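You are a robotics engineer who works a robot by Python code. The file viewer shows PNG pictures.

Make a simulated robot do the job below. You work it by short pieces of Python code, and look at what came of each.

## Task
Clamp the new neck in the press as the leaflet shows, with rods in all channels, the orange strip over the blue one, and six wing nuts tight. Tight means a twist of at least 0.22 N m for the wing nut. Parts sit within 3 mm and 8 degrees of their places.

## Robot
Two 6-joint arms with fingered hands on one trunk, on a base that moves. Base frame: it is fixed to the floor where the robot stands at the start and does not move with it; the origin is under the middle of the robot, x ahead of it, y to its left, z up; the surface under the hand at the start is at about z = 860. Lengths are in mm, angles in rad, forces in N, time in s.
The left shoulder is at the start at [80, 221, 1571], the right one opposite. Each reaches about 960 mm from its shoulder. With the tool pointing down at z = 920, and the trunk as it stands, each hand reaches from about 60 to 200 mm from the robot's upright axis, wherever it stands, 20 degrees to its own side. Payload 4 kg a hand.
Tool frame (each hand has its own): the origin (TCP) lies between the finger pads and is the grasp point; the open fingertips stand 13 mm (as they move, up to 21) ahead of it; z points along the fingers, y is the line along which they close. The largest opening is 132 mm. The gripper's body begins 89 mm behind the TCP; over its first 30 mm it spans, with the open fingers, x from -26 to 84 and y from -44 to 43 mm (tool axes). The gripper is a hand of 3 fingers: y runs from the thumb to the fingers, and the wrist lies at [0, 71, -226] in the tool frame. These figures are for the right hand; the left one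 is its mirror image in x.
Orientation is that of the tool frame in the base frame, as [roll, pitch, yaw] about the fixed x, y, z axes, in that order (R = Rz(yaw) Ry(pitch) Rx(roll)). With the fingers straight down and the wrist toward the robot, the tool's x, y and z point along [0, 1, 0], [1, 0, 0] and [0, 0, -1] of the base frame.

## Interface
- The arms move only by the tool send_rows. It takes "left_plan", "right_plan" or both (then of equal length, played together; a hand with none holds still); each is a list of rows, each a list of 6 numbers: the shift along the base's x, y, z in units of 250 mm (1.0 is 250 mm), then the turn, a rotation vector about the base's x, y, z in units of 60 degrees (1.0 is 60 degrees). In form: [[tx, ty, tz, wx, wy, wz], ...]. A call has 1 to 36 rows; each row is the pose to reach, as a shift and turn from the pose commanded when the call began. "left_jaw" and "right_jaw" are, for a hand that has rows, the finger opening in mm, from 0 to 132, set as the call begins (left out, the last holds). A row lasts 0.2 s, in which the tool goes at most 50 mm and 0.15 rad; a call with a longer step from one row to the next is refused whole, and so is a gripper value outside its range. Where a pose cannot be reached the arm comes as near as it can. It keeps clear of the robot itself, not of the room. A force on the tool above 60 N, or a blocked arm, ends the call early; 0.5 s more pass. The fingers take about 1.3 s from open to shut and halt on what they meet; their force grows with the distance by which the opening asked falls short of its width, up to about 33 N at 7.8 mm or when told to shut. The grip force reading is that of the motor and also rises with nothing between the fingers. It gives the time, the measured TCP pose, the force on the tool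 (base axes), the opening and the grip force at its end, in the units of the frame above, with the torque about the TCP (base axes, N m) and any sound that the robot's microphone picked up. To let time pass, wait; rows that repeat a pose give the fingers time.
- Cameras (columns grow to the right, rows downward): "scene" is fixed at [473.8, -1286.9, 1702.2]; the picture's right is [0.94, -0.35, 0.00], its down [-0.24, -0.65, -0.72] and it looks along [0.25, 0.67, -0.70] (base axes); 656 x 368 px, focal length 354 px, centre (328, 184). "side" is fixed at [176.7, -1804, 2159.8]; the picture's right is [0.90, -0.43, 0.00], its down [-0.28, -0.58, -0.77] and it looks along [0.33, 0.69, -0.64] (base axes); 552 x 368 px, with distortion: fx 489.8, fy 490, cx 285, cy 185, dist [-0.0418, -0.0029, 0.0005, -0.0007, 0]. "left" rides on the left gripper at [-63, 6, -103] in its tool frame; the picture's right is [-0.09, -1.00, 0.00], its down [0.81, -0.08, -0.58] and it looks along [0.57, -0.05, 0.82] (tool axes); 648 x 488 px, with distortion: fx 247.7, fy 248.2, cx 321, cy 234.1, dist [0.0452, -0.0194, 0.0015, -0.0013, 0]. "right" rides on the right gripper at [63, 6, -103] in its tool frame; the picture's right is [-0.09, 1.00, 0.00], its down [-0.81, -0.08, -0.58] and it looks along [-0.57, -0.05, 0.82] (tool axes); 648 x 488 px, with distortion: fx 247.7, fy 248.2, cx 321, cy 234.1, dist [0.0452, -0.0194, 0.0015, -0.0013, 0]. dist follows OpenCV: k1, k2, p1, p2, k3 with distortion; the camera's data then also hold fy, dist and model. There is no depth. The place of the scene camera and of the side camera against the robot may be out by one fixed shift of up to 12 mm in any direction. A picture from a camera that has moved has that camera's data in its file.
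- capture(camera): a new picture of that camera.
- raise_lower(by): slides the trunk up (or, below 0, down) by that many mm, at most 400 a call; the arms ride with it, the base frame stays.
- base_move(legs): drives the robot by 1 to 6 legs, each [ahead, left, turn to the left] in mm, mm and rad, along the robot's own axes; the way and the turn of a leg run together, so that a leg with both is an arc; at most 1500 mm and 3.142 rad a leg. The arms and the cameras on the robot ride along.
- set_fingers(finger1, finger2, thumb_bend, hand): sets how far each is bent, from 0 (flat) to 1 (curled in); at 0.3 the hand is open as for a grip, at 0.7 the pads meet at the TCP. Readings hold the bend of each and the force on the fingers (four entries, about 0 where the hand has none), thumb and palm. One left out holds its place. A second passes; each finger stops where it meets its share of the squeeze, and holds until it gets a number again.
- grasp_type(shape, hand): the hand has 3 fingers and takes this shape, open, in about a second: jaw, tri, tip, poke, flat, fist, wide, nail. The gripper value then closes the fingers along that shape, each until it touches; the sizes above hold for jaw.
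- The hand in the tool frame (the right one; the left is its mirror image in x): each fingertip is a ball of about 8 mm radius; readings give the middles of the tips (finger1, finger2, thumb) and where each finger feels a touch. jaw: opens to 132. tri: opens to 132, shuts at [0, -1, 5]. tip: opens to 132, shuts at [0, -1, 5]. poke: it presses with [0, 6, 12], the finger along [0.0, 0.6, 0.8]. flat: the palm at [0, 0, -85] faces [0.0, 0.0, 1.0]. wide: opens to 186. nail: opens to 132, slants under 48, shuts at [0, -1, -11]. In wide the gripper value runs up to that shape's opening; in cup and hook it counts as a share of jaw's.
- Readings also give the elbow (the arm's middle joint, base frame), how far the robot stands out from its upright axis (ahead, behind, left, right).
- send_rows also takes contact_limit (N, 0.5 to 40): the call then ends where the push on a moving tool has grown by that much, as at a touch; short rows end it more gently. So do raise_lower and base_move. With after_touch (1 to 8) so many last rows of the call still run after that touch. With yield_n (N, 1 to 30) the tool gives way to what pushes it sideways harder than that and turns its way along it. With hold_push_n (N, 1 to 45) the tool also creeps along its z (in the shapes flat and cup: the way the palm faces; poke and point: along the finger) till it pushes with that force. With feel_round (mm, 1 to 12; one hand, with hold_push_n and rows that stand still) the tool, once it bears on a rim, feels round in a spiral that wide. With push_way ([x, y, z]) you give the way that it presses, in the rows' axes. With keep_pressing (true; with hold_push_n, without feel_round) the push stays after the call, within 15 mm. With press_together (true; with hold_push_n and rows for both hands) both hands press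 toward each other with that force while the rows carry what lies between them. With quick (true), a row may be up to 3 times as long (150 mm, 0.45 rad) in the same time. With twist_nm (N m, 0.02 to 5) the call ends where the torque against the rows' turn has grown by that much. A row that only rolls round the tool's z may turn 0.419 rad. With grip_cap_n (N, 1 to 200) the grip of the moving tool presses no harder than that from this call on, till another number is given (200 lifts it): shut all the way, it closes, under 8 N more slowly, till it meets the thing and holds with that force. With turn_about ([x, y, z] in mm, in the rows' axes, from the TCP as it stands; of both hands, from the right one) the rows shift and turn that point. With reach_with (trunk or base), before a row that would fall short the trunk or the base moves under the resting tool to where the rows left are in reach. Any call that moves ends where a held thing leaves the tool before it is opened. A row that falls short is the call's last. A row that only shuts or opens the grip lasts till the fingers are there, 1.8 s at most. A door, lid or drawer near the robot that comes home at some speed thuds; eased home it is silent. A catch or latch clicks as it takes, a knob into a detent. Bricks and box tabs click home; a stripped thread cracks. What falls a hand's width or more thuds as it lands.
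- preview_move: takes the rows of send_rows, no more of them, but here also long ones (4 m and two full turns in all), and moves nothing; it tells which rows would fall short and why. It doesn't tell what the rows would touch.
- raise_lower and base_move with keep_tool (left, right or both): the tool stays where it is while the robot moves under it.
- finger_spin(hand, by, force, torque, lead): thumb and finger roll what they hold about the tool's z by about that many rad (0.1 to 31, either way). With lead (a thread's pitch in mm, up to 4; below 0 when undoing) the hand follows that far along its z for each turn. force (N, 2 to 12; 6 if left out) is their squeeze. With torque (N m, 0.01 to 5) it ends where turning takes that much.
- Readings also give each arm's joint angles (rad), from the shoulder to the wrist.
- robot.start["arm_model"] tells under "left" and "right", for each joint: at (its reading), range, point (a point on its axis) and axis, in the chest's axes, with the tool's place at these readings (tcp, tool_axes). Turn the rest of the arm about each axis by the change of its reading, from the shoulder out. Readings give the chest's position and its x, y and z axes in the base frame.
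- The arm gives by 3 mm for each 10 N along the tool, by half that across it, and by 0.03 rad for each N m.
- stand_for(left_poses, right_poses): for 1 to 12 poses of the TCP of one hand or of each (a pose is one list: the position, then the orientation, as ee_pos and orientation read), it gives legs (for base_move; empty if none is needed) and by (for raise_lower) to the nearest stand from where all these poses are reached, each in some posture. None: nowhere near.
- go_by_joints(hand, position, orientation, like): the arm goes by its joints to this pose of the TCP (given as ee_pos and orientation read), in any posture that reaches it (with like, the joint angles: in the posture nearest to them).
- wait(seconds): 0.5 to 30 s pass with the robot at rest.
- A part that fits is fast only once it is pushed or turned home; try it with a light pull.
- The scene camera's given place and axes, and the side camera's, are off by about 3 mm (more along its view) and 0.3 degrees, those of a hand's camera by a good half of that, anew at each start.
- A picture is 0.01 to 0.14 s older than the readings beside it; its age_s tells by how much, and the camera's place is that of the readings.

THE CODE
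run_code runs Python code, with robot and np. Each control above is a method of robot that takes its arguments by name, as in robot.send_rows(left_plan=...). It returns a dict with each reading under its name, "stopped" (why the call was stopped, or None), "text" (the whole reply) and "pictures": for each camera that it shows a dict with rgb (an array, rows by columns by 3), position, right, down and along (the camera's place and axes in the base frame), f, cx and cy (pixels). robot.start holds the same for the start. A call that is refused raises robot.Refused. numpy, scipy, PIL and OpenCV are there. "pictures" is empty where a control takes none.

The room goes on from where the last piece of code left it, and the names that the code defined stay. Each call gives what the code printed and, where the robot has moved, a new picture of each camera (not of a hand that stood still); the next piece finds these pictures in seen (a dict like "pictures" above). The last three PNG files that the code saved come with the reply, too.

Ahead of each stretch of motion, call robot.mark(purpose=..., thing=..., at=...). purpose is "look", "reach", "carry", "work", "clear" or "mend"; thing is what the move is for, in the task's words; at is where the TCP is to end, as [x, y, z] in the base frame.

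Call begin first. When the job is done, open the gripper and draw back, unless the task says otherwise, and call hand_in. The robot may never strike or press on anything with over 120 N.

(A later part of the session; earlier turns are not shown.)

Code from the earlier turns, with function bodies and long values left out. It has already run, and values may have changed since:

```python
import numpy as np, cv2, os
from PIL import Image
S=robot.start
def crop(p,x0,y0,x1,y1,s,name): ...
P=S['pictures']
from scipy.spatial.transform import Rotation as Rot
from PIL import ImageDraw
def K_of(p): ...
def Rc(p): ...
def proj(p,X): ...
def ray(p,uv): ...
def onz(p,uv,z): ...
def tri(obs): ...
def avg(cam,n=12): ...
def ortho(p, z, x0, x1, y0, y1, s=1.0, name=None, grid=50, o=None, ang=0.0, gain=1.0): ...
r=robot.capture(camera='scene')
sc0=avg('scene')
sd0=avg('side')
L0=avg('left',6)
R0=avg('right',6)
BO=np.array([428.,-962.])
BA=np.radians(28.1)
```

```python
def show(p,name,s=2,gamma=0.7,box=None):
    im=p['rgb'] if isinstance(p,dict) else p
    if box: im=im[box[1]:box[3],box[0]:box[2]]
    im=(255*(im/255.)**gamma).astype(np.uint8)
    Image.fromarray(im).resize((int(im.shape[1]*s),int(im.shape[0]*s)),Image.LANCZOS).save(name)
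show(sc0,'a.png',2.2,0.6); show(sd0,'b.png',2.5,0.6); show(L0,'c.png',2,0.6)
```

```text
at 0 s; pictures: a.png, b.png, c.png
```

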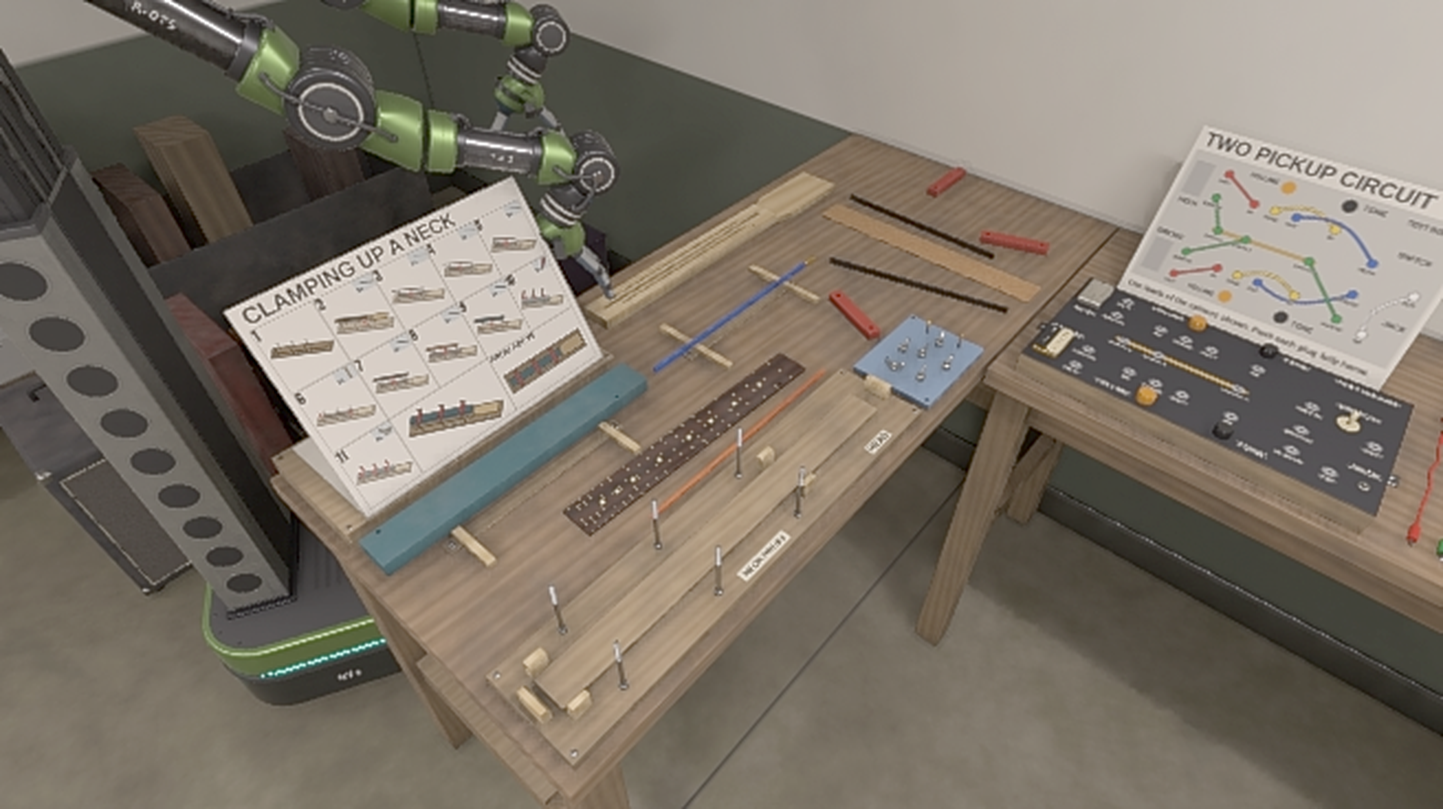

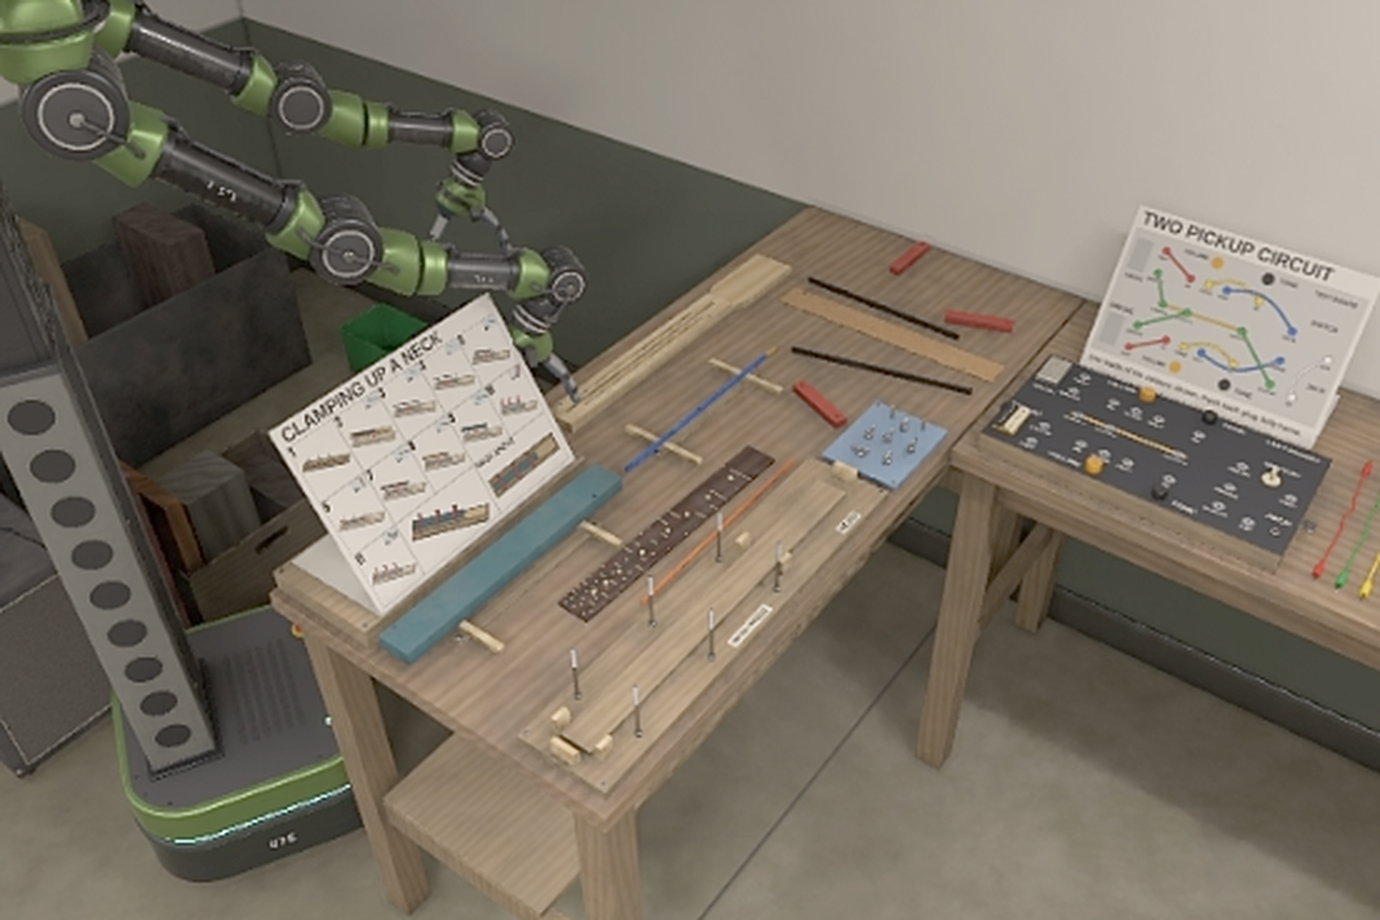

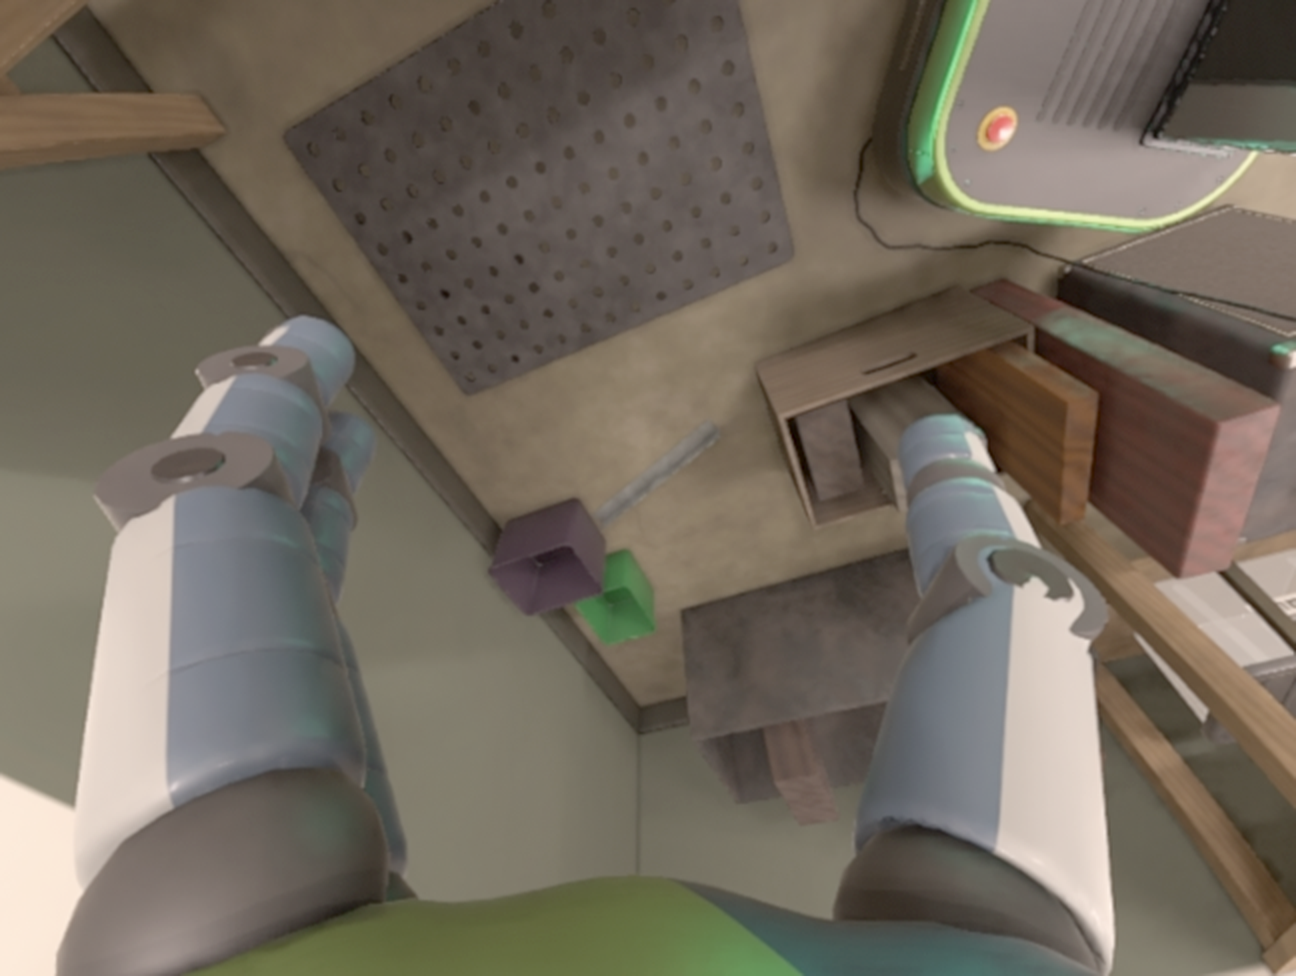

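```python
AM=S['arm_model']
def rotm(ax,a): return Rot.from_rotvec(np.array(ax)/np.linalg.norm(ax)*a).as_matrix()
IDX=[0,1,3,4,5,6]
def fk(h,q,pts=False):
    m=AM[h]; R=np.eye(3); t=np.zeros(3); Ps=[];Ax=[]
    for i in IDX:
        p=np.array(m['point'][i]); a=np.array(m['axis'][i]); a=a/np.linalg.norm(a)
        Ps.append(R@p+t); Ax.append(R@a)
        d=q[i]-m['at'][i]; Kx=np.array([[0,-a[2],a[1]],[a[2],0,-a[0]],[-a[1],a[0],0]])
        Ri=np.eye(3)+np.sin(d)*Kx+(1-np.cos(d))*Kx@Kx
        t=t+R@(p-Ri@p); R=R@Ri
    pos=R@np.array(m['tcp'])+t; Rt=R@np.array(m['tool_axes']).T
    return (pos,Rt,np.array(Ps),np.array(Ax)) if pts else (pos,Rt)
def ik(h,pos,Rt,q0,it=40):
    q=np.array(q0,float); rg=np.array(AM[h]['range'])
    for k in range(it):
        p,R,Ps,Ax=fk(h,q,True)
        e=np.r_[pos-p,200*Rot.from_matrix(Rt@R.T).as_rotvec()]
        if np.linalg.norm(e)<0.05: break
        J=np.r_[np.cross(Ax,p-Ps).T,200*Ax.T]
        dq=J.T@np.linalg.solve(J@J.T+25*np.eye(6),e)
        dq*=min(1,0.5/np.abs(dq).max())
        q[IDX]+=dq; q=np.clip(q,rg[:,0],rg[:,1])
    return q,np.linalg.norm(e)
for h in ['left','right']:
    p,R=fk(h,S[h+'_joint angles']); C=np.array(S['chest axes']).T
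    print(h,C@p+S['chest position'],S[h+'_ee_pos'],np.round(C@R,3))
ortho(sc0,860,-50,760,-50,700,1.7,'a.png',50,BO,BA,1.3)
ortho(sc0,860,700,1500,-50,700,1.7,'b.png',50,BO,BA,1.3)
ortho(R0,885,430,720,300,700,3,'c.png',20,BO,BA,1.)
```

```text
left [629.391868   220.00737622 988.51831862] [633.0, 220.3, 984.8] [[ 0.002  1.     0.001]
 [ 1.    -0.002  0.   ]
 [ 0.     0.001 -1.   ]]
right [ 597.68526677 -220.59999827  944.73248718] [600.9, -222.6, 942.6] [[-0.     1.     0.002]
 [ 1.    -0.    -0.   ]
 [-0.     0.002 -1.   ]]
at 0 s; pictures: a.png, b.png, c.png
```

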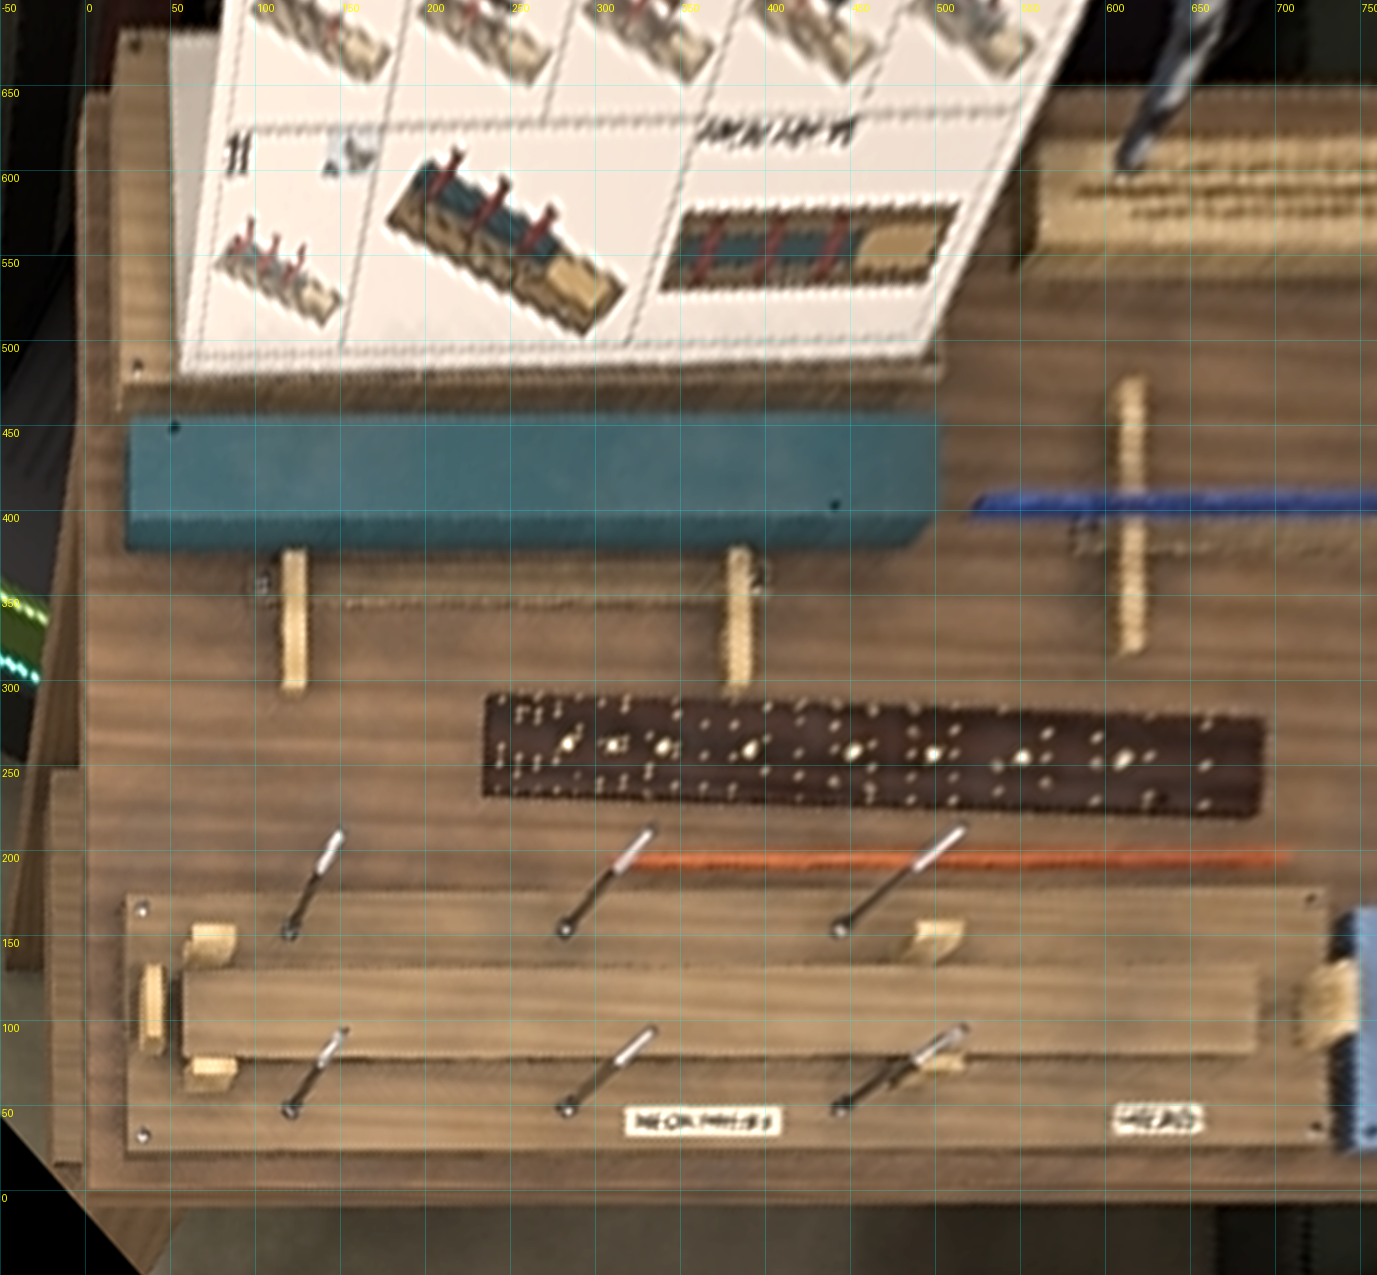

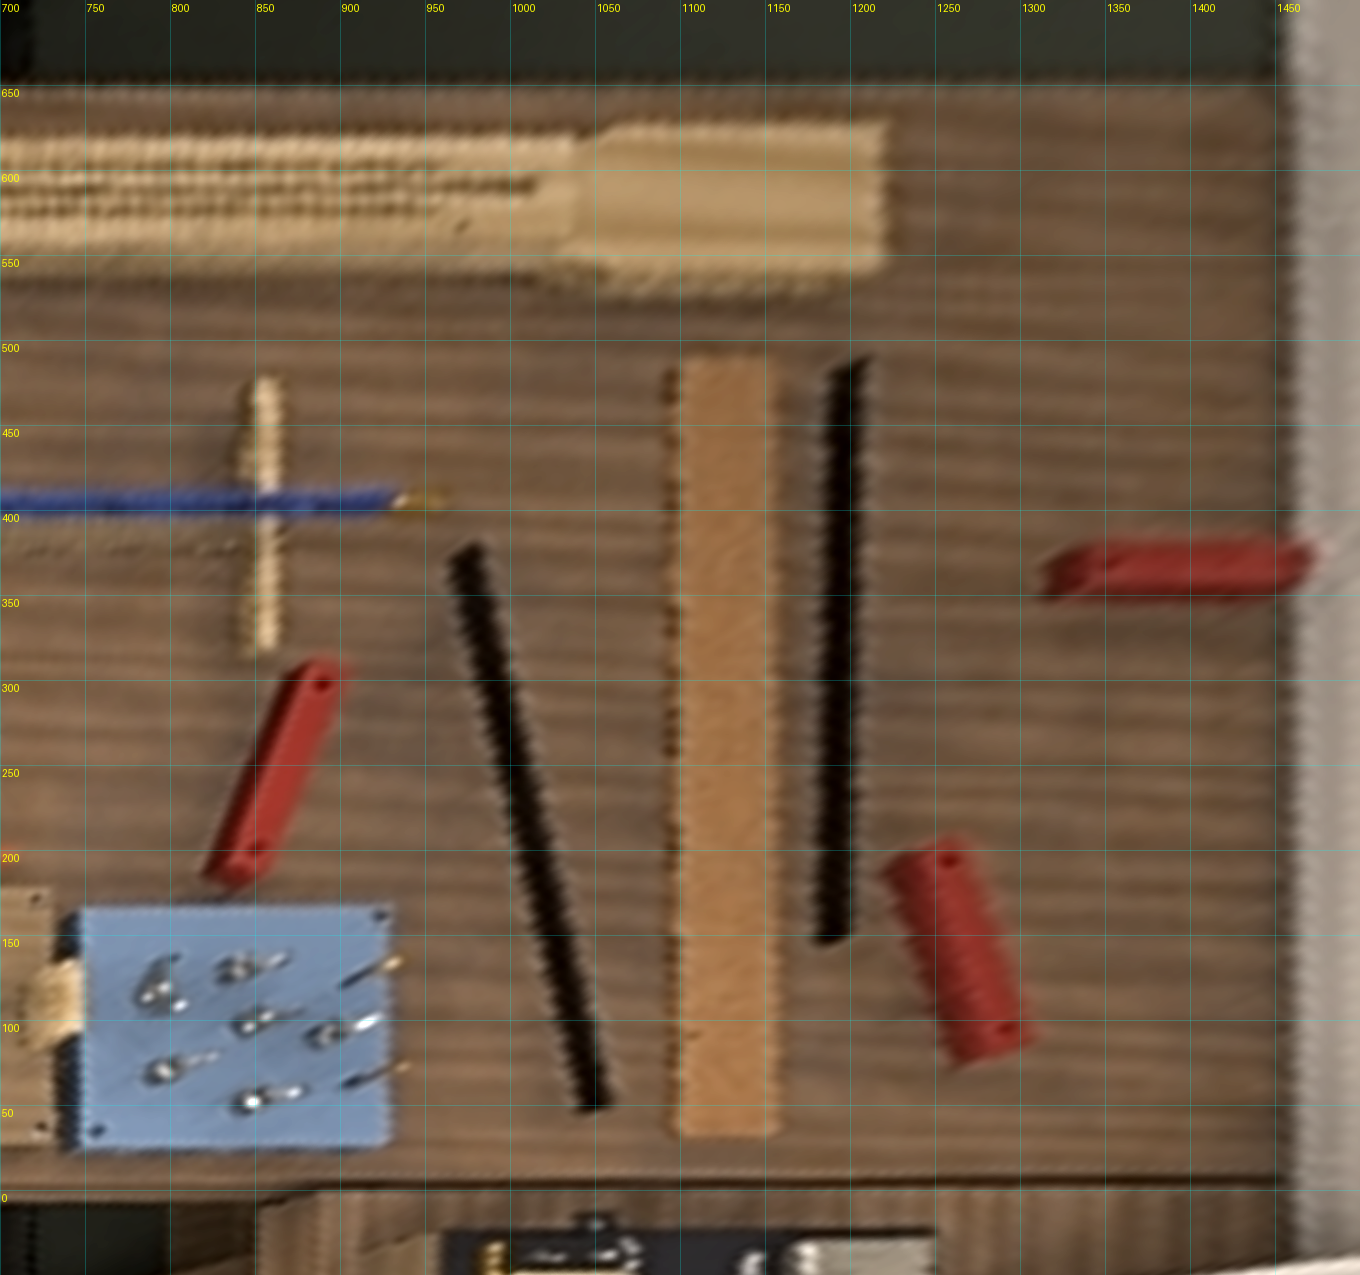

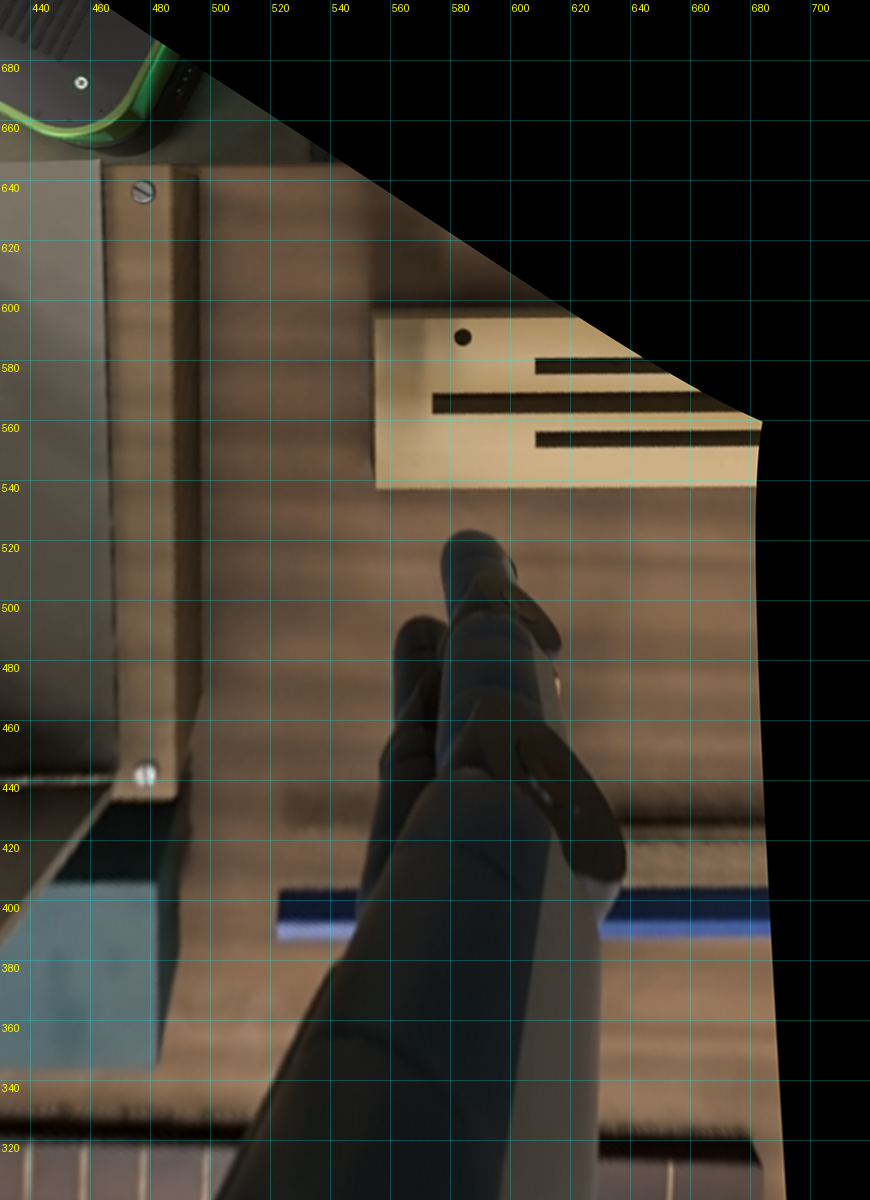

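```python
cB,sB=np.cos(BA),np.sin(BA)
RB=np.array([[cB,-sB,0],[sB,cB,0],[0,0,1]]); OB=np.array([BO[0],BO[1],0])
def toB(X): return (np.asarray(X,float)-OB)@RB
def frB(U): return np.asarray(U,float)@RB.T+OB
np.set_printoptions(precision=2,suppress=True,linewidth=160)
for a,b in [((102,141.7),(107.5,173)),((232.8,80.3),(195.5,117.3)),((167,235),(152.3,246)),((274,162),(230,184))]:
    X,e=tri([(sc0,np.array(a)-.5),(sd0,np.array(b)-.5)]); print(toB(X),e)
def Rdown(a):
    # tool z down, tool y at azimuth a
    y=np.array([np.cos(a),np.sin(a),0]); z=np.array([0,0,-1.]); return np.c_[np.cross(y,z),y,z]
for H in [1571,1400,1250]:
  for r in [250,350,500,650]:
    q=np.array(S['right_joint angles']); out=[]
    for psi in range(0,200,20):
        q,e=ik('right',np.array([74+r,-221,900-H]),Rdown(np.radians(psi)),q,80)
        out.append('%d:%s'%(psi,'--' if e>1 else '%.1f/%.1f/%.1f'%(q[4],q[5],q[6])))
    print(H,r,' '.join(out),'elbow z',round(fk('right',q,True)[2][2][2]+H))
```

```text
[  45.36  592.44 1159.79] [2.18, 2.18]
[ 455.11  591.47 1166.56] [3.09, 3.09]
[ 47.35 441.16 906.23] [1.56, 1.56]
[445.47 430.54 926.2 ] [0.9, 0.9]
1571 250 0:-- 20:-- 40:-- 60:-0.5/-1.9/-0.9 80:-0.6/-1.8/-1.2 100:-0.7/-1.5/-1.4 120:-0.7/-1.3/-1.7 140:-0.6/-1.0/-2.0 160:-0.4/-0.8/-2.5 180:-- elbow z 1225
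1571 350 0:-- 20:-- 40:-- 60:-0.6/-1.9/-1.0 80:-0.7/-1.7/-1.2 100:-0.7/-1.5/-1.5 120:-0.7/-1.3/-1.8 140:-0.6/-1.1/-2.1 160:-0.4/-0.9/-2.6 180:-- elbow z 1199
1571 500 0:-- 20:-0.2/-1.7/-0.3 40:-- 60:-- 80:-- 100:-- 120:-- 140:-- 160:-- 180:-- elbow z 1813
1571 650 0:-- 20:-- 40:-- 60:-- 80:-- 100:-- 120:-- 140:-- 160:-- 180:-- elbow z 1364
1400 250 0:-- 20:-- 40:-- 60:-- 80:-- 100:-0.8/-1.9/-1.7 120:-0.7/-1.7/-2.0 140:-0.5/-1.5/-2.3 160:-0.3/-1.3/-2.7 180:-- elbow z 1058
1400 350 0:-- 20:-- 40:-- 60:-- 80:-- 100:-0.7/-1.9/-1.8 120:-0.7/-1.7/-2.1 140:-0.5/-1.5/-2.4 160:-0.3/-1.3/-2.7 180:-- elbow z 1027
1400 500 0:-- 20:-- 40:-- 60:-- 80:-0.7/-2.0/-1.5 100:-0.7/-1.8/-1.8 120:-0.6/-1.6/-2.1 140:-0.5/-1.4/-2.4 160:-0.3/-1.3/-2.8 180:-- elbow z 1036
1400 650 0:-- 20:-- 40:-- 60:-- 80:-0.7/-1.5/-1.2 100:-- 120:-- 140:-- 160:-- 180:-- elbow z 1107
1250 250 0:-- 20:-- 40:-- 60:-- 80:-- 100:-- 120:-- 140:-- 160:-- 180:-- elbow z 879
1250 350 0:-- 20:-- 40:-- 60:-- 80:-- 100:-- 120:-- 140:-0.5/-1.9/-2.6 160:-0.3/-1.8/-2.9 180:-- elbow z 876
1250 500 0:-- 20:-- 40:-- 60:-- 80:-- 100:-- 120:-0.7/-1.9/-2.3 140:-0.5/-1.8/-2.6 160:-0.3/-1.7/-2.9 180:-- elbow z 910
1250 650 0:-- 20:-- 40:-- 60:-- 80:-- 100:-- 120:-- 140:-- 160:-- 180:-- elbow z 984
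at 0 s; pictures: none, as the robot has not moved
```

```python
lib = r'''
import numpy as np
from scipy.spatial.transform import Rotation as Rot, Slerp
from scipy.interpolate import PchipInterpolator
ST={'r':robot.start}
def upd(r):
    if 'right_ee_pos' in r or 'left_ee_pos' in r:
        d=dict(ST['r']); d.update(r); ST['r']=d
    return r
def Rof(rpy): return Rot.from_euler('xyz',rpy).as_matrix()
def pose(h,r=None):
    r=r or ST['r']; return np.array(r[h+'_ee_pos'],float),Rof(r[h+'_orientation'])
def poseB(h,r=None):
    p,R=pose(h,r); return toB(p),RB.T@R
def Rz(a): return rotm([0,0,1],a)
def Rx(a): return rotm([1,0,0],a)
def Ry(a): return rotm([0,1,0],a)
D=np.pi/180
def stand(r=None):
    r=r or ST['r']; x,y,t=r['robot x, y, heading']; u=toB([x,y,0]); return np.array([u[0],u[1],(t-BA)/D,r['chest position'][2]])
def chest_of(s):
    R=Rz(s[2]*D)@Ry(-0.0038); return np.array([s[0],s[1],s[3]])+Rz(s[2]*D)@np.array([3.6,1.5,0]),R
def wrist_pt(R): return R@np.array([0,71.,-226])
def ikB(h,p,R,s,q0=None):
    # pose in bench frame, stand s=(u,v,heading deg,H); returns joints, margin (rad, <0 infeasible), stretch left (mm), points
    c,C=chest_of(s); pc=C.T@(np.array(p,float)-c); Rc_=C.T@R
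    m=AM[h]; W0=np.array(m['point'][5]); T0=np.array(m['tool_axes']).T
    w=pc+Rc_@(T0.T@(W0-np.array(m['tcp'])))
    sh=np.array(m['point'][1]); d=w-sh; r=np.hypot(d[0],d[1]); L=np.linalg.norm(d)
    e0=np.array(m['point'][3]); L1=np.linalg.norm(e0-sh); L2=np.linalg.norm(W0-e0)
    a10=np.arctan2((e0-sh)[2],(e0-sh)[0]); a20=np.arctan2((W0-e0)[2],(W0-e0)[0])
    Lc=min(L,L1+L2-0.01)
    bend=np.arccos(np.clip((Lc*Lc-L1*L1-L2*L2)/(2*L1*L2),-1,1)); al=np.arctan2(L2*np.sin(bend),L1+L2*np.cos(bend))
    a1=np.arctan2(d[2],r)-al
    q=np.array(m['at'],float); sg=np.sign(m['axis'][0][2])
    q[0]+=sg*np.arctan2(d[1],d[0]); q[1]+=a1-a10; q[3]+=bend-(a20-a10)
    q[4]=0;q[5]=0;q[6]=0
    _,Rt,Ps,Ax=fk(h,q,True)
    x=Ax[3]; y=Ax[4]-x*(x@Ax[4]); y/=np.linalg.norm(y); B=np.c_[x,y,np.cross(x,y)]
    e=Rot.from_matrix(B.T@Rc_@Rt.T@B).as_euler('XYX'); s7=np.sign(Ax[5]@x)
    wr=lambda a:(a+np.pi)%(2*np.pi)-np.pi
    q[4]=wr(e[0]+np.pi); q[5]=-e[1]; q[6]=s7*wr(e[2]+np.pi)
    rg=np.array(m['range']); mg=np.minimum(q-rg[:,0],rg[:,1]-q)[IDX]
    _,_,Ps,_=fk(h,q,True)
    return q,mg.min(),L1+L2-L,Ps@C.T+c
def path(wps,vmax=45,wmax=0.13,ease=True,nmin=1):
    # smooth path through (p,R) waypoints, first = present pose; returns list of poses (without the first)
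    Pw=np.array([w[0] for w in wps],float); Rw=Rot.from_matrix([w[1] for w in wps])
    seg=[max(np.linalg.norm(Pw[i+1]-Pw[i])/vmax,(Rw[i+1]*Rw[i].inv()).magnitude()/wmax,1e-3) for i in range(len(wps)-1)]
    t=np.r_[0,np.cumsum(seg)]
    fp=PchipInterpolator(t,Pw); fr=Slerp(t,Rw)
    tt=np.linspace(0,t[-1],600); tt[-1]=t[-1]; pp=fp(tt); rr=fr(tt)
    ds=np.maximum(np.linalg.norm(np.diff(pp,axis=0),axis=1)/vmax,(rr[1:]*rr[:-1].inv()).magnitude()/wmax)+1e-9
    s=np.r_[0,np.cumsum(ds)]; Ltot=s[-1]
    n=max(nmin,int(np.ceil(Ltot+(1.4 if ease and Ltot>0.6 else 0))))
    w=np.ones(n)
    if ease and n>=3:
        w[0]=w[-1]=0.45
        if n>=5: w[1]=w[-2]=0.85
    sk=np.cumsum(w)/w.sum()*Ltot
    tk=np.clip(np.interp(sk,s,tt),0,t[-1]); tk[-1]=t[-1]
    return [(fp(x),fr(x).as_matrix()) for x in tk]
def rows_of(h,poses,ref=None):
    p0,R0=ref or poseB(h); out=[]; prev=np.zeros(3)
    for p,R in poses:
        rv=Rot.from_matrix(R@R0.T).as_rotvec(); n=np.linalg.norm(rv)
        if n>1e-6:
            alt=rv*(1-2*np.pi/n)
            if np.linalg.norm(alt-prev)<np.linalg.norm(rv-prev): rv=alt
        prev=rv
        out.append([float(x) for x in np.r_[RB@(np.array(p)-p0)/250,RB@rv/(np.pi/3)]])
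    return out
def leaf_dist(P):
    # distance of points to the leaflet's wedge
    P=np.atleast_2d(P); g=[]
    for u in np.linspace(40,470,23):
        for k in np.linspace(0,1,12):
            g.append([u,435+k*160,890+k*278]); g.append([u,645-k*50,890+k*278])
    g=np.array(g); return np.linalg.norm(P[:,None]-g[None],axis=2).min(1)
def check(h,poses,s=None,verbose=False):
    s=stand() if s is None else s; worst=[9,999,999,9999,0]; qp=None
    for i,(p,R) in enumerate(poses):
        q,mg,sl,Ps=ikB(h,p,R,s)
        el,w=Ps[2],Ps[4]; sx=1 if h=='right' else -1
        pts=[(el,70)]+[(el+(w-el)*k,52) for k in (.25,.5,.75,1)]+[(Ps[1]+(el-Ps[1])*k,58) for k in (.5,.75)]
        pts+=[(p+R@np.array(o,float),rr) for o,rr in [((0,30,-160),50),((0,0,-100),48),((63*sx,6,-103),28),((0,60,-40),28),((0,-60,-40),25),((0,70,0),22),((0,-70,0),12)]]
        ld=min(leaf_dist([a for a,b in pts])-np.array([b for a,b in pts]))
        lo=min(a[2]-b for a,b in pts[:5])
        dq=0 if qp is None else np.abs(q-qp).max(); qp=q
        worst=[min(worst[0],mg),min(worst[1],sl),min(worst[2],ld),min(worst[3],lo),max(worst[4],dq)]
        if verbose: print(i,np.round(p),q[IDX],'mg %.2f slack %.0f leaf %.0f low %.0f'%(mg,sl,ld,lo))
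    print(h,len(poses),'rows: joint margin %.2f, stretch left %.0f, leaflet gap %.0f, arm lowest z %.0f, max dq %.2f'%tuple(worst))
    return worst
def rep(r,hs=('left','right')):
    if r.get('stopped'): print('STOPPED:',r['stopped'])
    for h in hs:
        p,R=poseB(h); s=ST['r']
        print(h,'p',p,'yaw %.2f'%(np.arctan2(R[1,1],R[0,1])/D),'z',np.round(R[:,2]*1000),'F',RB.T@np.array(s[h+'_force']),'T',RB.T@np.array(s[h+'_torque']),'w',s[h+'_width'],'gf',s[h+'_finger_force'])
    for k in r:
        if 'sound' in k or 'hear' in k: print(k,r[k])
    print('stand',stand(),'t',ST['r']['clock'])
def send(left=None,right=None,quiet=False,**kw):
    a={}; n=max(len(x) for x in (left,right) if x is not None)
    for h,ps in (('left',left),('right',right)):
        if ps is not None:
            ps=list(ps)+[ps[-1]]*(n-len(ps)); a[h+'_plan']=rows_of(h,ps)
    r=upd(robot.send_rows(**a,**kw))
    if not quiet: rep(r,[h for h in ('left','right') if h+'_plan' in a])
    return r
def mark(purpose,thing,pB): robot.mark(purpose=purpose,thing=thing,at=[float(x) for x in frB(pB)])
def local(s,p,R):
    Q=Rz(s[2]*D); return Q@np.array(p,float)+[s[0],s[1],0],Q@R
def picB(p):
    d=dict(p); d['position']=toB(p['position'])
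    for k in ('right','down','along'): d[k]=RB.T@np.array(p[k])
    return d
'''
open('lib.py','w').write(lib); exec(lib)
s=stand(); print(s)
for h in ('left','right'):
    print(ikB(h,*poseB(h),s)[:3],S[h+'_joint angles'])
p0,R0_=poseB('right')
wr=[(p0,R0_),(p0+[40,8,35],Rz(s[2]*D)@Ry(-12*D)@Rdown(-8*D)),local(s,[690,-175,1120],Ry(-25*D)@Rdown(-60*D)),local(s,[660,-221,1260],Ry(-25*D)@Rdown(-115*D))]
pr=path(wr); check('right',pr,verbose=True)
p0,R0_=poseB('left')
wl=[(p0,R0_),local(s,[660,215,1030],Ry(-18*D)@Rdown(-15*D)),local(s,[660,200,1130],Ry(-25*D)@Rdown(-62*D)),local(s,[620,200,1260],Ry(-25*D)@Rdown(-115*D))]
pl=path(wl); check('left',pl,verbose=True)
print(robot.preview_move(right_plan=rows_of('right',pr))['text'])
print(robot.preview_move(left_plan=rows_of('left',pl))['text'])
```

```text
[  77.24 1047.83  -28.1  1571.2 ]
(array([-0.  ,  0.93,  0.  ,  0.22,  0.  , -1.86,  0.  ]), np.float64(0.14579387154323942), np.float64(0.009000662216294586)) [-0.002, 0.824, 0.0, 0.469, 0.0, -1.99, 0.0]
(array([ 0.  ,  0.75,  0.  ,  0.45, -0.  , -1.91, -0.  ]), np.float64(0.10167930011382187), np.float64(5.18656619715955)) [0.0, 0.714, 0.0, 0.541, 0.0, -1.951, 0.0]
0 [511. 573. 951.] [-0.    0.69  0.6   0.03 -1.95  0.04] mg 0.06 slack 14 leaf -1 low 1127
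1 [530. 577. 966.] [-0.02  0.62  0.79  0.08 -1.97  0.11] mg 0.04 slack 30 leaf -9 low 1147
2 [545. 579. 984.] [-0.02  0.57  0.93  0.14 -1.97  0.21] mg 0.03 slack 47 leaf -2 low 1168
3 [ 558.  578. 1003.] [-0.01  0.57  0.99  0.23 -1.98  0.34] mg 0.03 slack 54 leaf 16 low 1186
4 [ 571.  577. 1023.] [-0.    0.56  1.05  0.32 -1.98  0.46] mg 0.03 slack 63 leaf 29 low 1205
5 [ 581.  576. 1043.] [ 0.01  0.56  1.12  0.4  -1.96  0.59] mg 0.05 slack 72 leaf 35 low 1205
6 [ 591.  574. 1063.] [ 0.01  0.55  1.18  0.47 -1.94  0.71] mg 0.07 slack 83 leaf 43 low 1203
7 [ 598.  572. 1083.] [ 0.02  0.53  1.25  0.53 -1.91  0.84] mg 0.10 slack 96 leaf 47 low 1200
8 [ 602.  570. 1103.] [ 0.03  0.52  1.33  0.58 -1.87  0.96] mg 0.14 slack 110 leaf 52 low 1196
9 [ 603.  568. 1122.] [ 0.03  0.49  1.41  0.62 -1.83  1.09] mg 0.18 slack 126 leaf 58 low 1191
10 [ 603.  566. 1142.] [ 0.04  0.49  1.47  0.67 -1.8   1.22] mg 0.20 slack 138 leaf 67 low 1190
11 [ 600.  563. 1161.] [ 0.06  0.48  1.53  0.7  -1.77  1.35] mg 0.23 slack 152 leaf 75 low 1188
12 [ 596.  560. 1180.] [ 0.07  0.47  1.6   0.73 -1.74  1.47] mg 0.27 slack 166 leaf 74 low 1186
13 [ 590.  556. 1199.] [ 0.09  0.46  1.67  0.74 -1.71  1.6 ] mg 0.30 slack 182 leaf 72 low 1184
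14 [ 582.  552. 1217.] [ 0.1   0.44  1.73  0.74 -1.67  1.73] mg 0.33 slack 199 leaf 70 low 1181
15 [ 572.  548. 1236.] [ 0.12  0.43  1.8   0.74 -1.65  1.86] mg 0.36 slack 216 leaf 68 low 1179
16 [ 561.  544. 1252.] [ 0.13  0.42  1.87  0.73 -1.62  1.96] mg 0.38 slack 232 leaf 67 low 1177
17 [ 555.  542. 1260.] [ 0.14  0.42  1.9   0.72 -1.62  2.02] mg 0.39 slack 241 leaf 66 low 1176
right 18 rows: joint margin 0.03, stretch left 14, leaflet gap -9, arm lowest z 1127, max dq 0.19
0 [742. 943. 991.] [-0.01  0.8   0.51 -0.02 -1.98 -0.02] mg 0.03 slack 8 leaf 338 low 1167
1 [ 750.  937. 1002.] [-0.02  0.71  0.72 -0.07 -2.02 -0.08] mg -0.01 slack 23 leaf 337 low 1182
2 [ 758.  931. 1016.] [-0.03  0.64  0.91 -0.12 -2.03 -0.16] mg -0.02 slack 43 leaf 335 low 1199
3 [ 761.  927. 1030.] [-0.05  0.56  1.07 -0.17 -2.02 -0.23] mg -0.01 slack 66 leaf 334 low 1207
4 [ 761.  924. 1044.] [-0.07  0.55  1.14 -0.25 -2.03 -0.34] mg -0.02 slack 77 leaf 333 low 1203
5 [ 760.  921. 1058.] [-0.09  0.53  1.21 -0.33 -2.04 -0.46] mg -0.03 slack 88 leaf 332 low 1199
6 [ 759.  918. 1073.] [-0.11  0.51  1.28 -0.41 -2.03 -0.58] mg -0.03 slack 99 leaf 334 low 1195
7 [ 758.  916. 1087.] [-0.13  0.49  1.34 -0.49 -2.02 -0.7 ] mg -0.01 slack 112 leaf 336 low 1191
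8 [ 756.  915. 1102.] [-0.14  0.47  1.41 -0.56 -2.   -0.82] mg 0.01 slack 125 leaf 341 low 1186
9 [ 755.  914. 1118.] [-0.16  0.45  1.48 -0.61 -1.97 -0.94] mg 0.04 slack 140 leaf 344 low 1182
10 [ 753.  913. 1134.] [-0.17  0.43  1.55 -0.67 -1.94 -1.07] mg 0.07 slack 154 leaf 345 low 1179
11 [ 751.  914. 1150.] [-0.18  0.42  1.6  -0.71 -1.91 -1.2 ] mg 0.10 slack 167 leaf 341 low 1176
12 [ 747.  915. 1166.] [-0.19  0.41  1.66 -0.75 -1.87 -1.32] mg 0.13 slack 182 leaf 337 low 1174
13 [ 743.  917. 1183.] [-0.2   0.39  1.73 -0.78 -1.84 -1.45] mg 0.17 slack 197 leaf 333 low 1171
14 [ 738.  919. 1201.] [-0.2   0.38  1.8  -0.8  -1.8  -1.58] mg 0.21 slack 214 leaf 331 low 1169
15 [ 733.  923. 1218.] [-0.21  0.36  1.87 -0.8  -1.76 -1.72] mg 0.25 slack 232 leaf 331 low 1166
16 [ 727.  926. 1236.] [-0.21  0.35  1.93 -0.79 -1.72 -1.85] mg 0.28 slack 251 leaf 333 low 1164
17 [ 721.  930. 1252.] [-0.21  0.34  1.99 -0.77 -1.7  -1.96] mg 0.31 slack 267 leaf 337 low 1163
18 [ 718.  932. 1260.] [-0.2   0.34  2.02 -0.76 -1.68 -2.02] mg 0.32 slack 276 leaf 339 low 1162
left 19 rows: joint margin -0.03, stretch left 8, leaflet gap 331, arm lowest z 1162, max dq 0.21
every row is in reach
right fingertips at the last pose, as now bent (base frame): [[644.0, -293.0, 1248.0], [624.0, -282.0, 1239.0], [691.0, -153.0, 1271.0]]
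left hand would fall short: row 2, 3, 4, 5, 6, 7, 8, 9, 10, 11, 12, 13, 14, 15, 16, 17, 18, 19 (row 2: joint 5 at its end (1 is at the shoulder); short by 14.0 mm and 0.105 rad; another posture of the arm reaches the last pose; with reach_with the robot looks for a place from which the rows are in reach)
left fingertips at the last pose, as now bent (base frame): [[583.0, 137.0, 1240.0], [603.0, 126.0, 1250.0], [650.0, 267.0, 1272.0]]
at 0 s; pictures: scene, side
```

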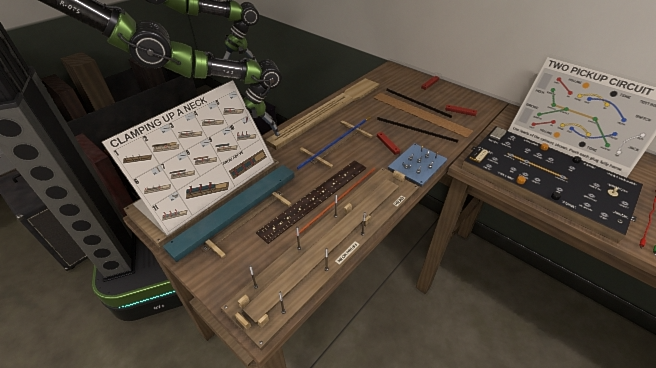

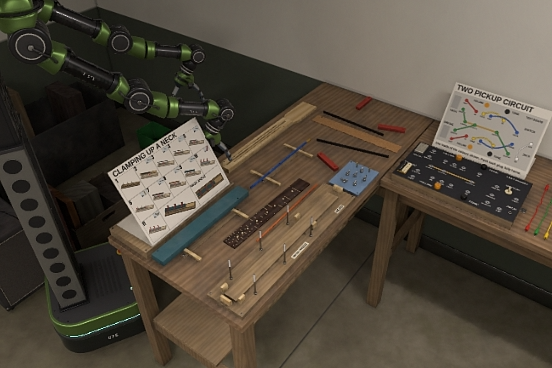

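```python
p0,R0_=poseB('right')
wr=[(p0,R0_),(p0+[75,8,40],Rz(s[2]*D)@Ry(-20*D)@Rdown(-6*D)),local(s,[720,-165,1120],Ry(-32*D)@Rdown(-55*D)),local(s,[670,-221,1270],Ry(-25*D)@Rdown(-115*D))]
pr=path(wr); check('right',pr)
p0,R0_=poseB('left')
wl=[(p0,R0_),local(s,[675,218,1005],Ry(-18*D)@Rdown(-4*D)),local(s,[690,205,1120],Ry(-35*D)@Rdown(-58*D)),local(s,[620,200,1270],Ry(-25*D)@Rdown(-115*D))]
pl=path(wl); check('left',pl)
n=max(len(pr),len(pl)); pr=path(wr,nmin=n); pl=path(wl,nmin=n)
print(robot.preview_move(right_plan=rows_of('right',pr),left_plan=rows_of('left',pl))['text'])
show(R0,'a.png',2,0.7)
```

```text
right 20 rows: joint margin 0.09, stretch left 11, leaflet gap -3, arm lowest z 1125, max dq 0.15
left 20 rows: joint margin 0.07, stretch left 6, leaflet gap 330, arm lowest z 1165, max dq 0.19
every row is in reach
left fingertips at the last pose, as now bent (base frame): [[583.0, 137.0, 1250.0], [603.0, 126.0, 1260.0], [650.0, 267.0, 1282.0]]
right fingertips at the last pose, as now bent (base frame): [[654.0, -293.0, 1258.0], [634.0, -282.0, 1249.0], [701.0, -153.0, 1281.0]]
at 0 s; pictures: scene, side, a.png
```

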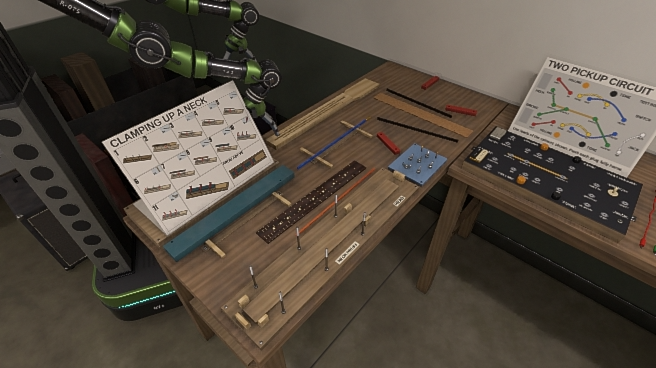

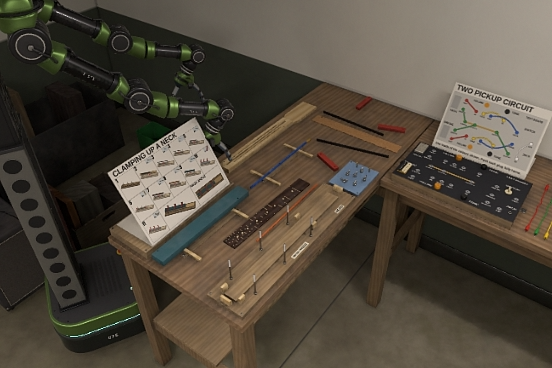

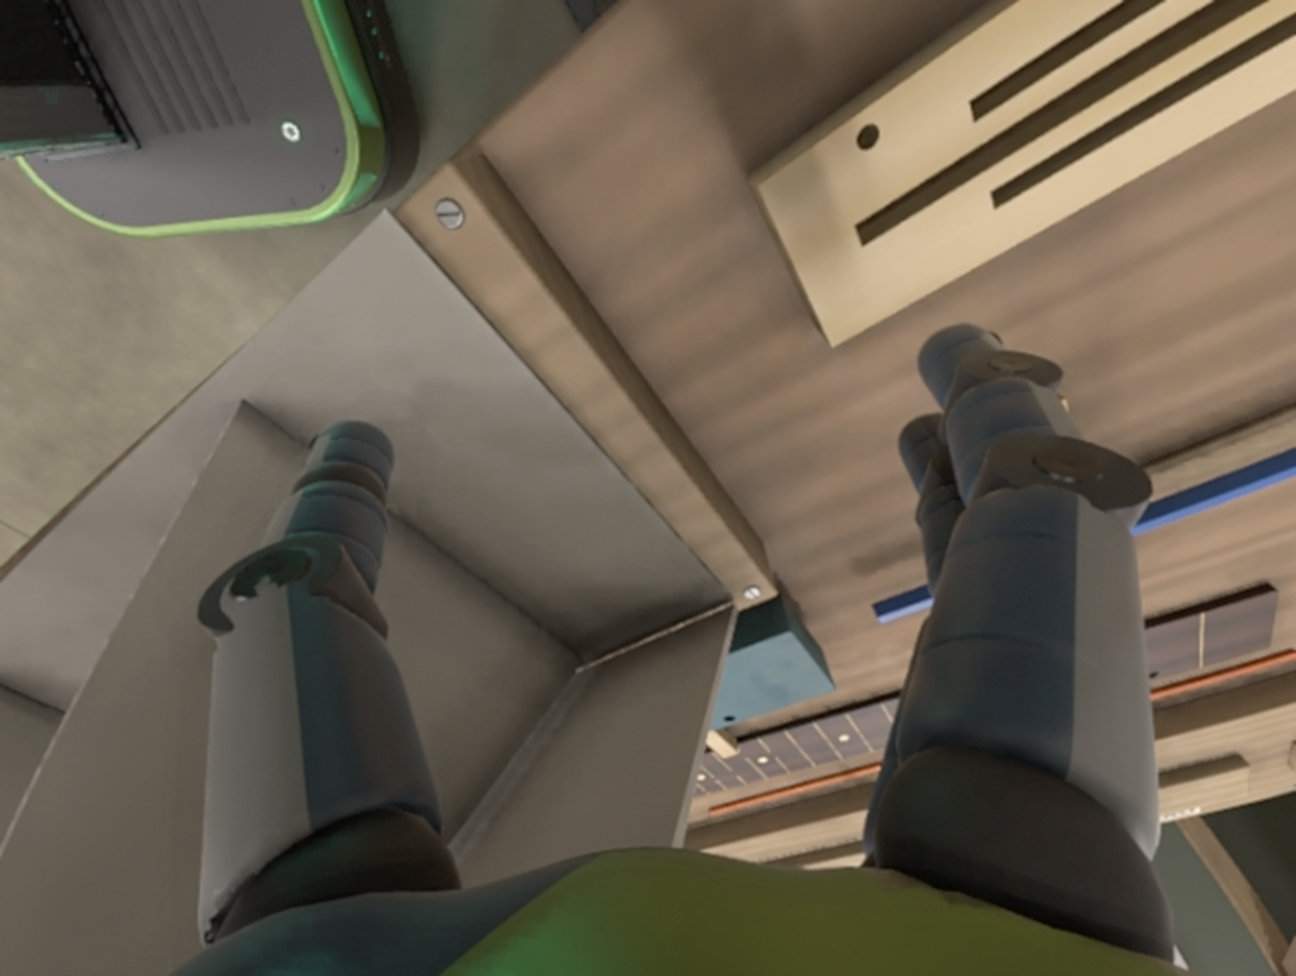

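```python
def fdist(ps):
    o=[]
    for p,R in ps:
        Ps=ikB('right',p,R,s)[3]; pts=[Ps[2]+(Ps[4]-Ps[2])*k for k in np.linspace(0,1,20)]+[Ps[4]+(p+R@[0,0,-90]-Ps[4])*k for k in np.linspace(0,1,8)]
        o.append(round(leaf_dist(pts).min()))
    return o
fd=fdist([poseB('right')]+pr); print(fd)
assert min(fd)>=fd[0]-3
mark('reach','neck',pr[-1][0])
r=send(pl,pr)
```

```text
[51, 52, 57, 65, 73, 84, 95, 105, 110, 116, 121, 126, 134, 141, 144, 143, 142, 141, 138, 136, 135]
left p [ 715.47  932.75 1272.7 ] yaw -141.14 z [ 374. -200. -906.] F [-0.39  0.32  0.  ] T [ 0.03  0.02 -0.01] w 131.8 gf 0.1
right p [ 562.91  540.24 1271.8 ] yaw -140.88 z [ 377. -197. -905.] F [ 0.03 -0.58 -0.8 ] T [-0.03 -0.01 -0.01] w 132.0 gf 0.1
stand [  77.24 1047.83  -28.1  1571.8 ] t 5.2
at 5 s; pictures: scene, right, left, side
```

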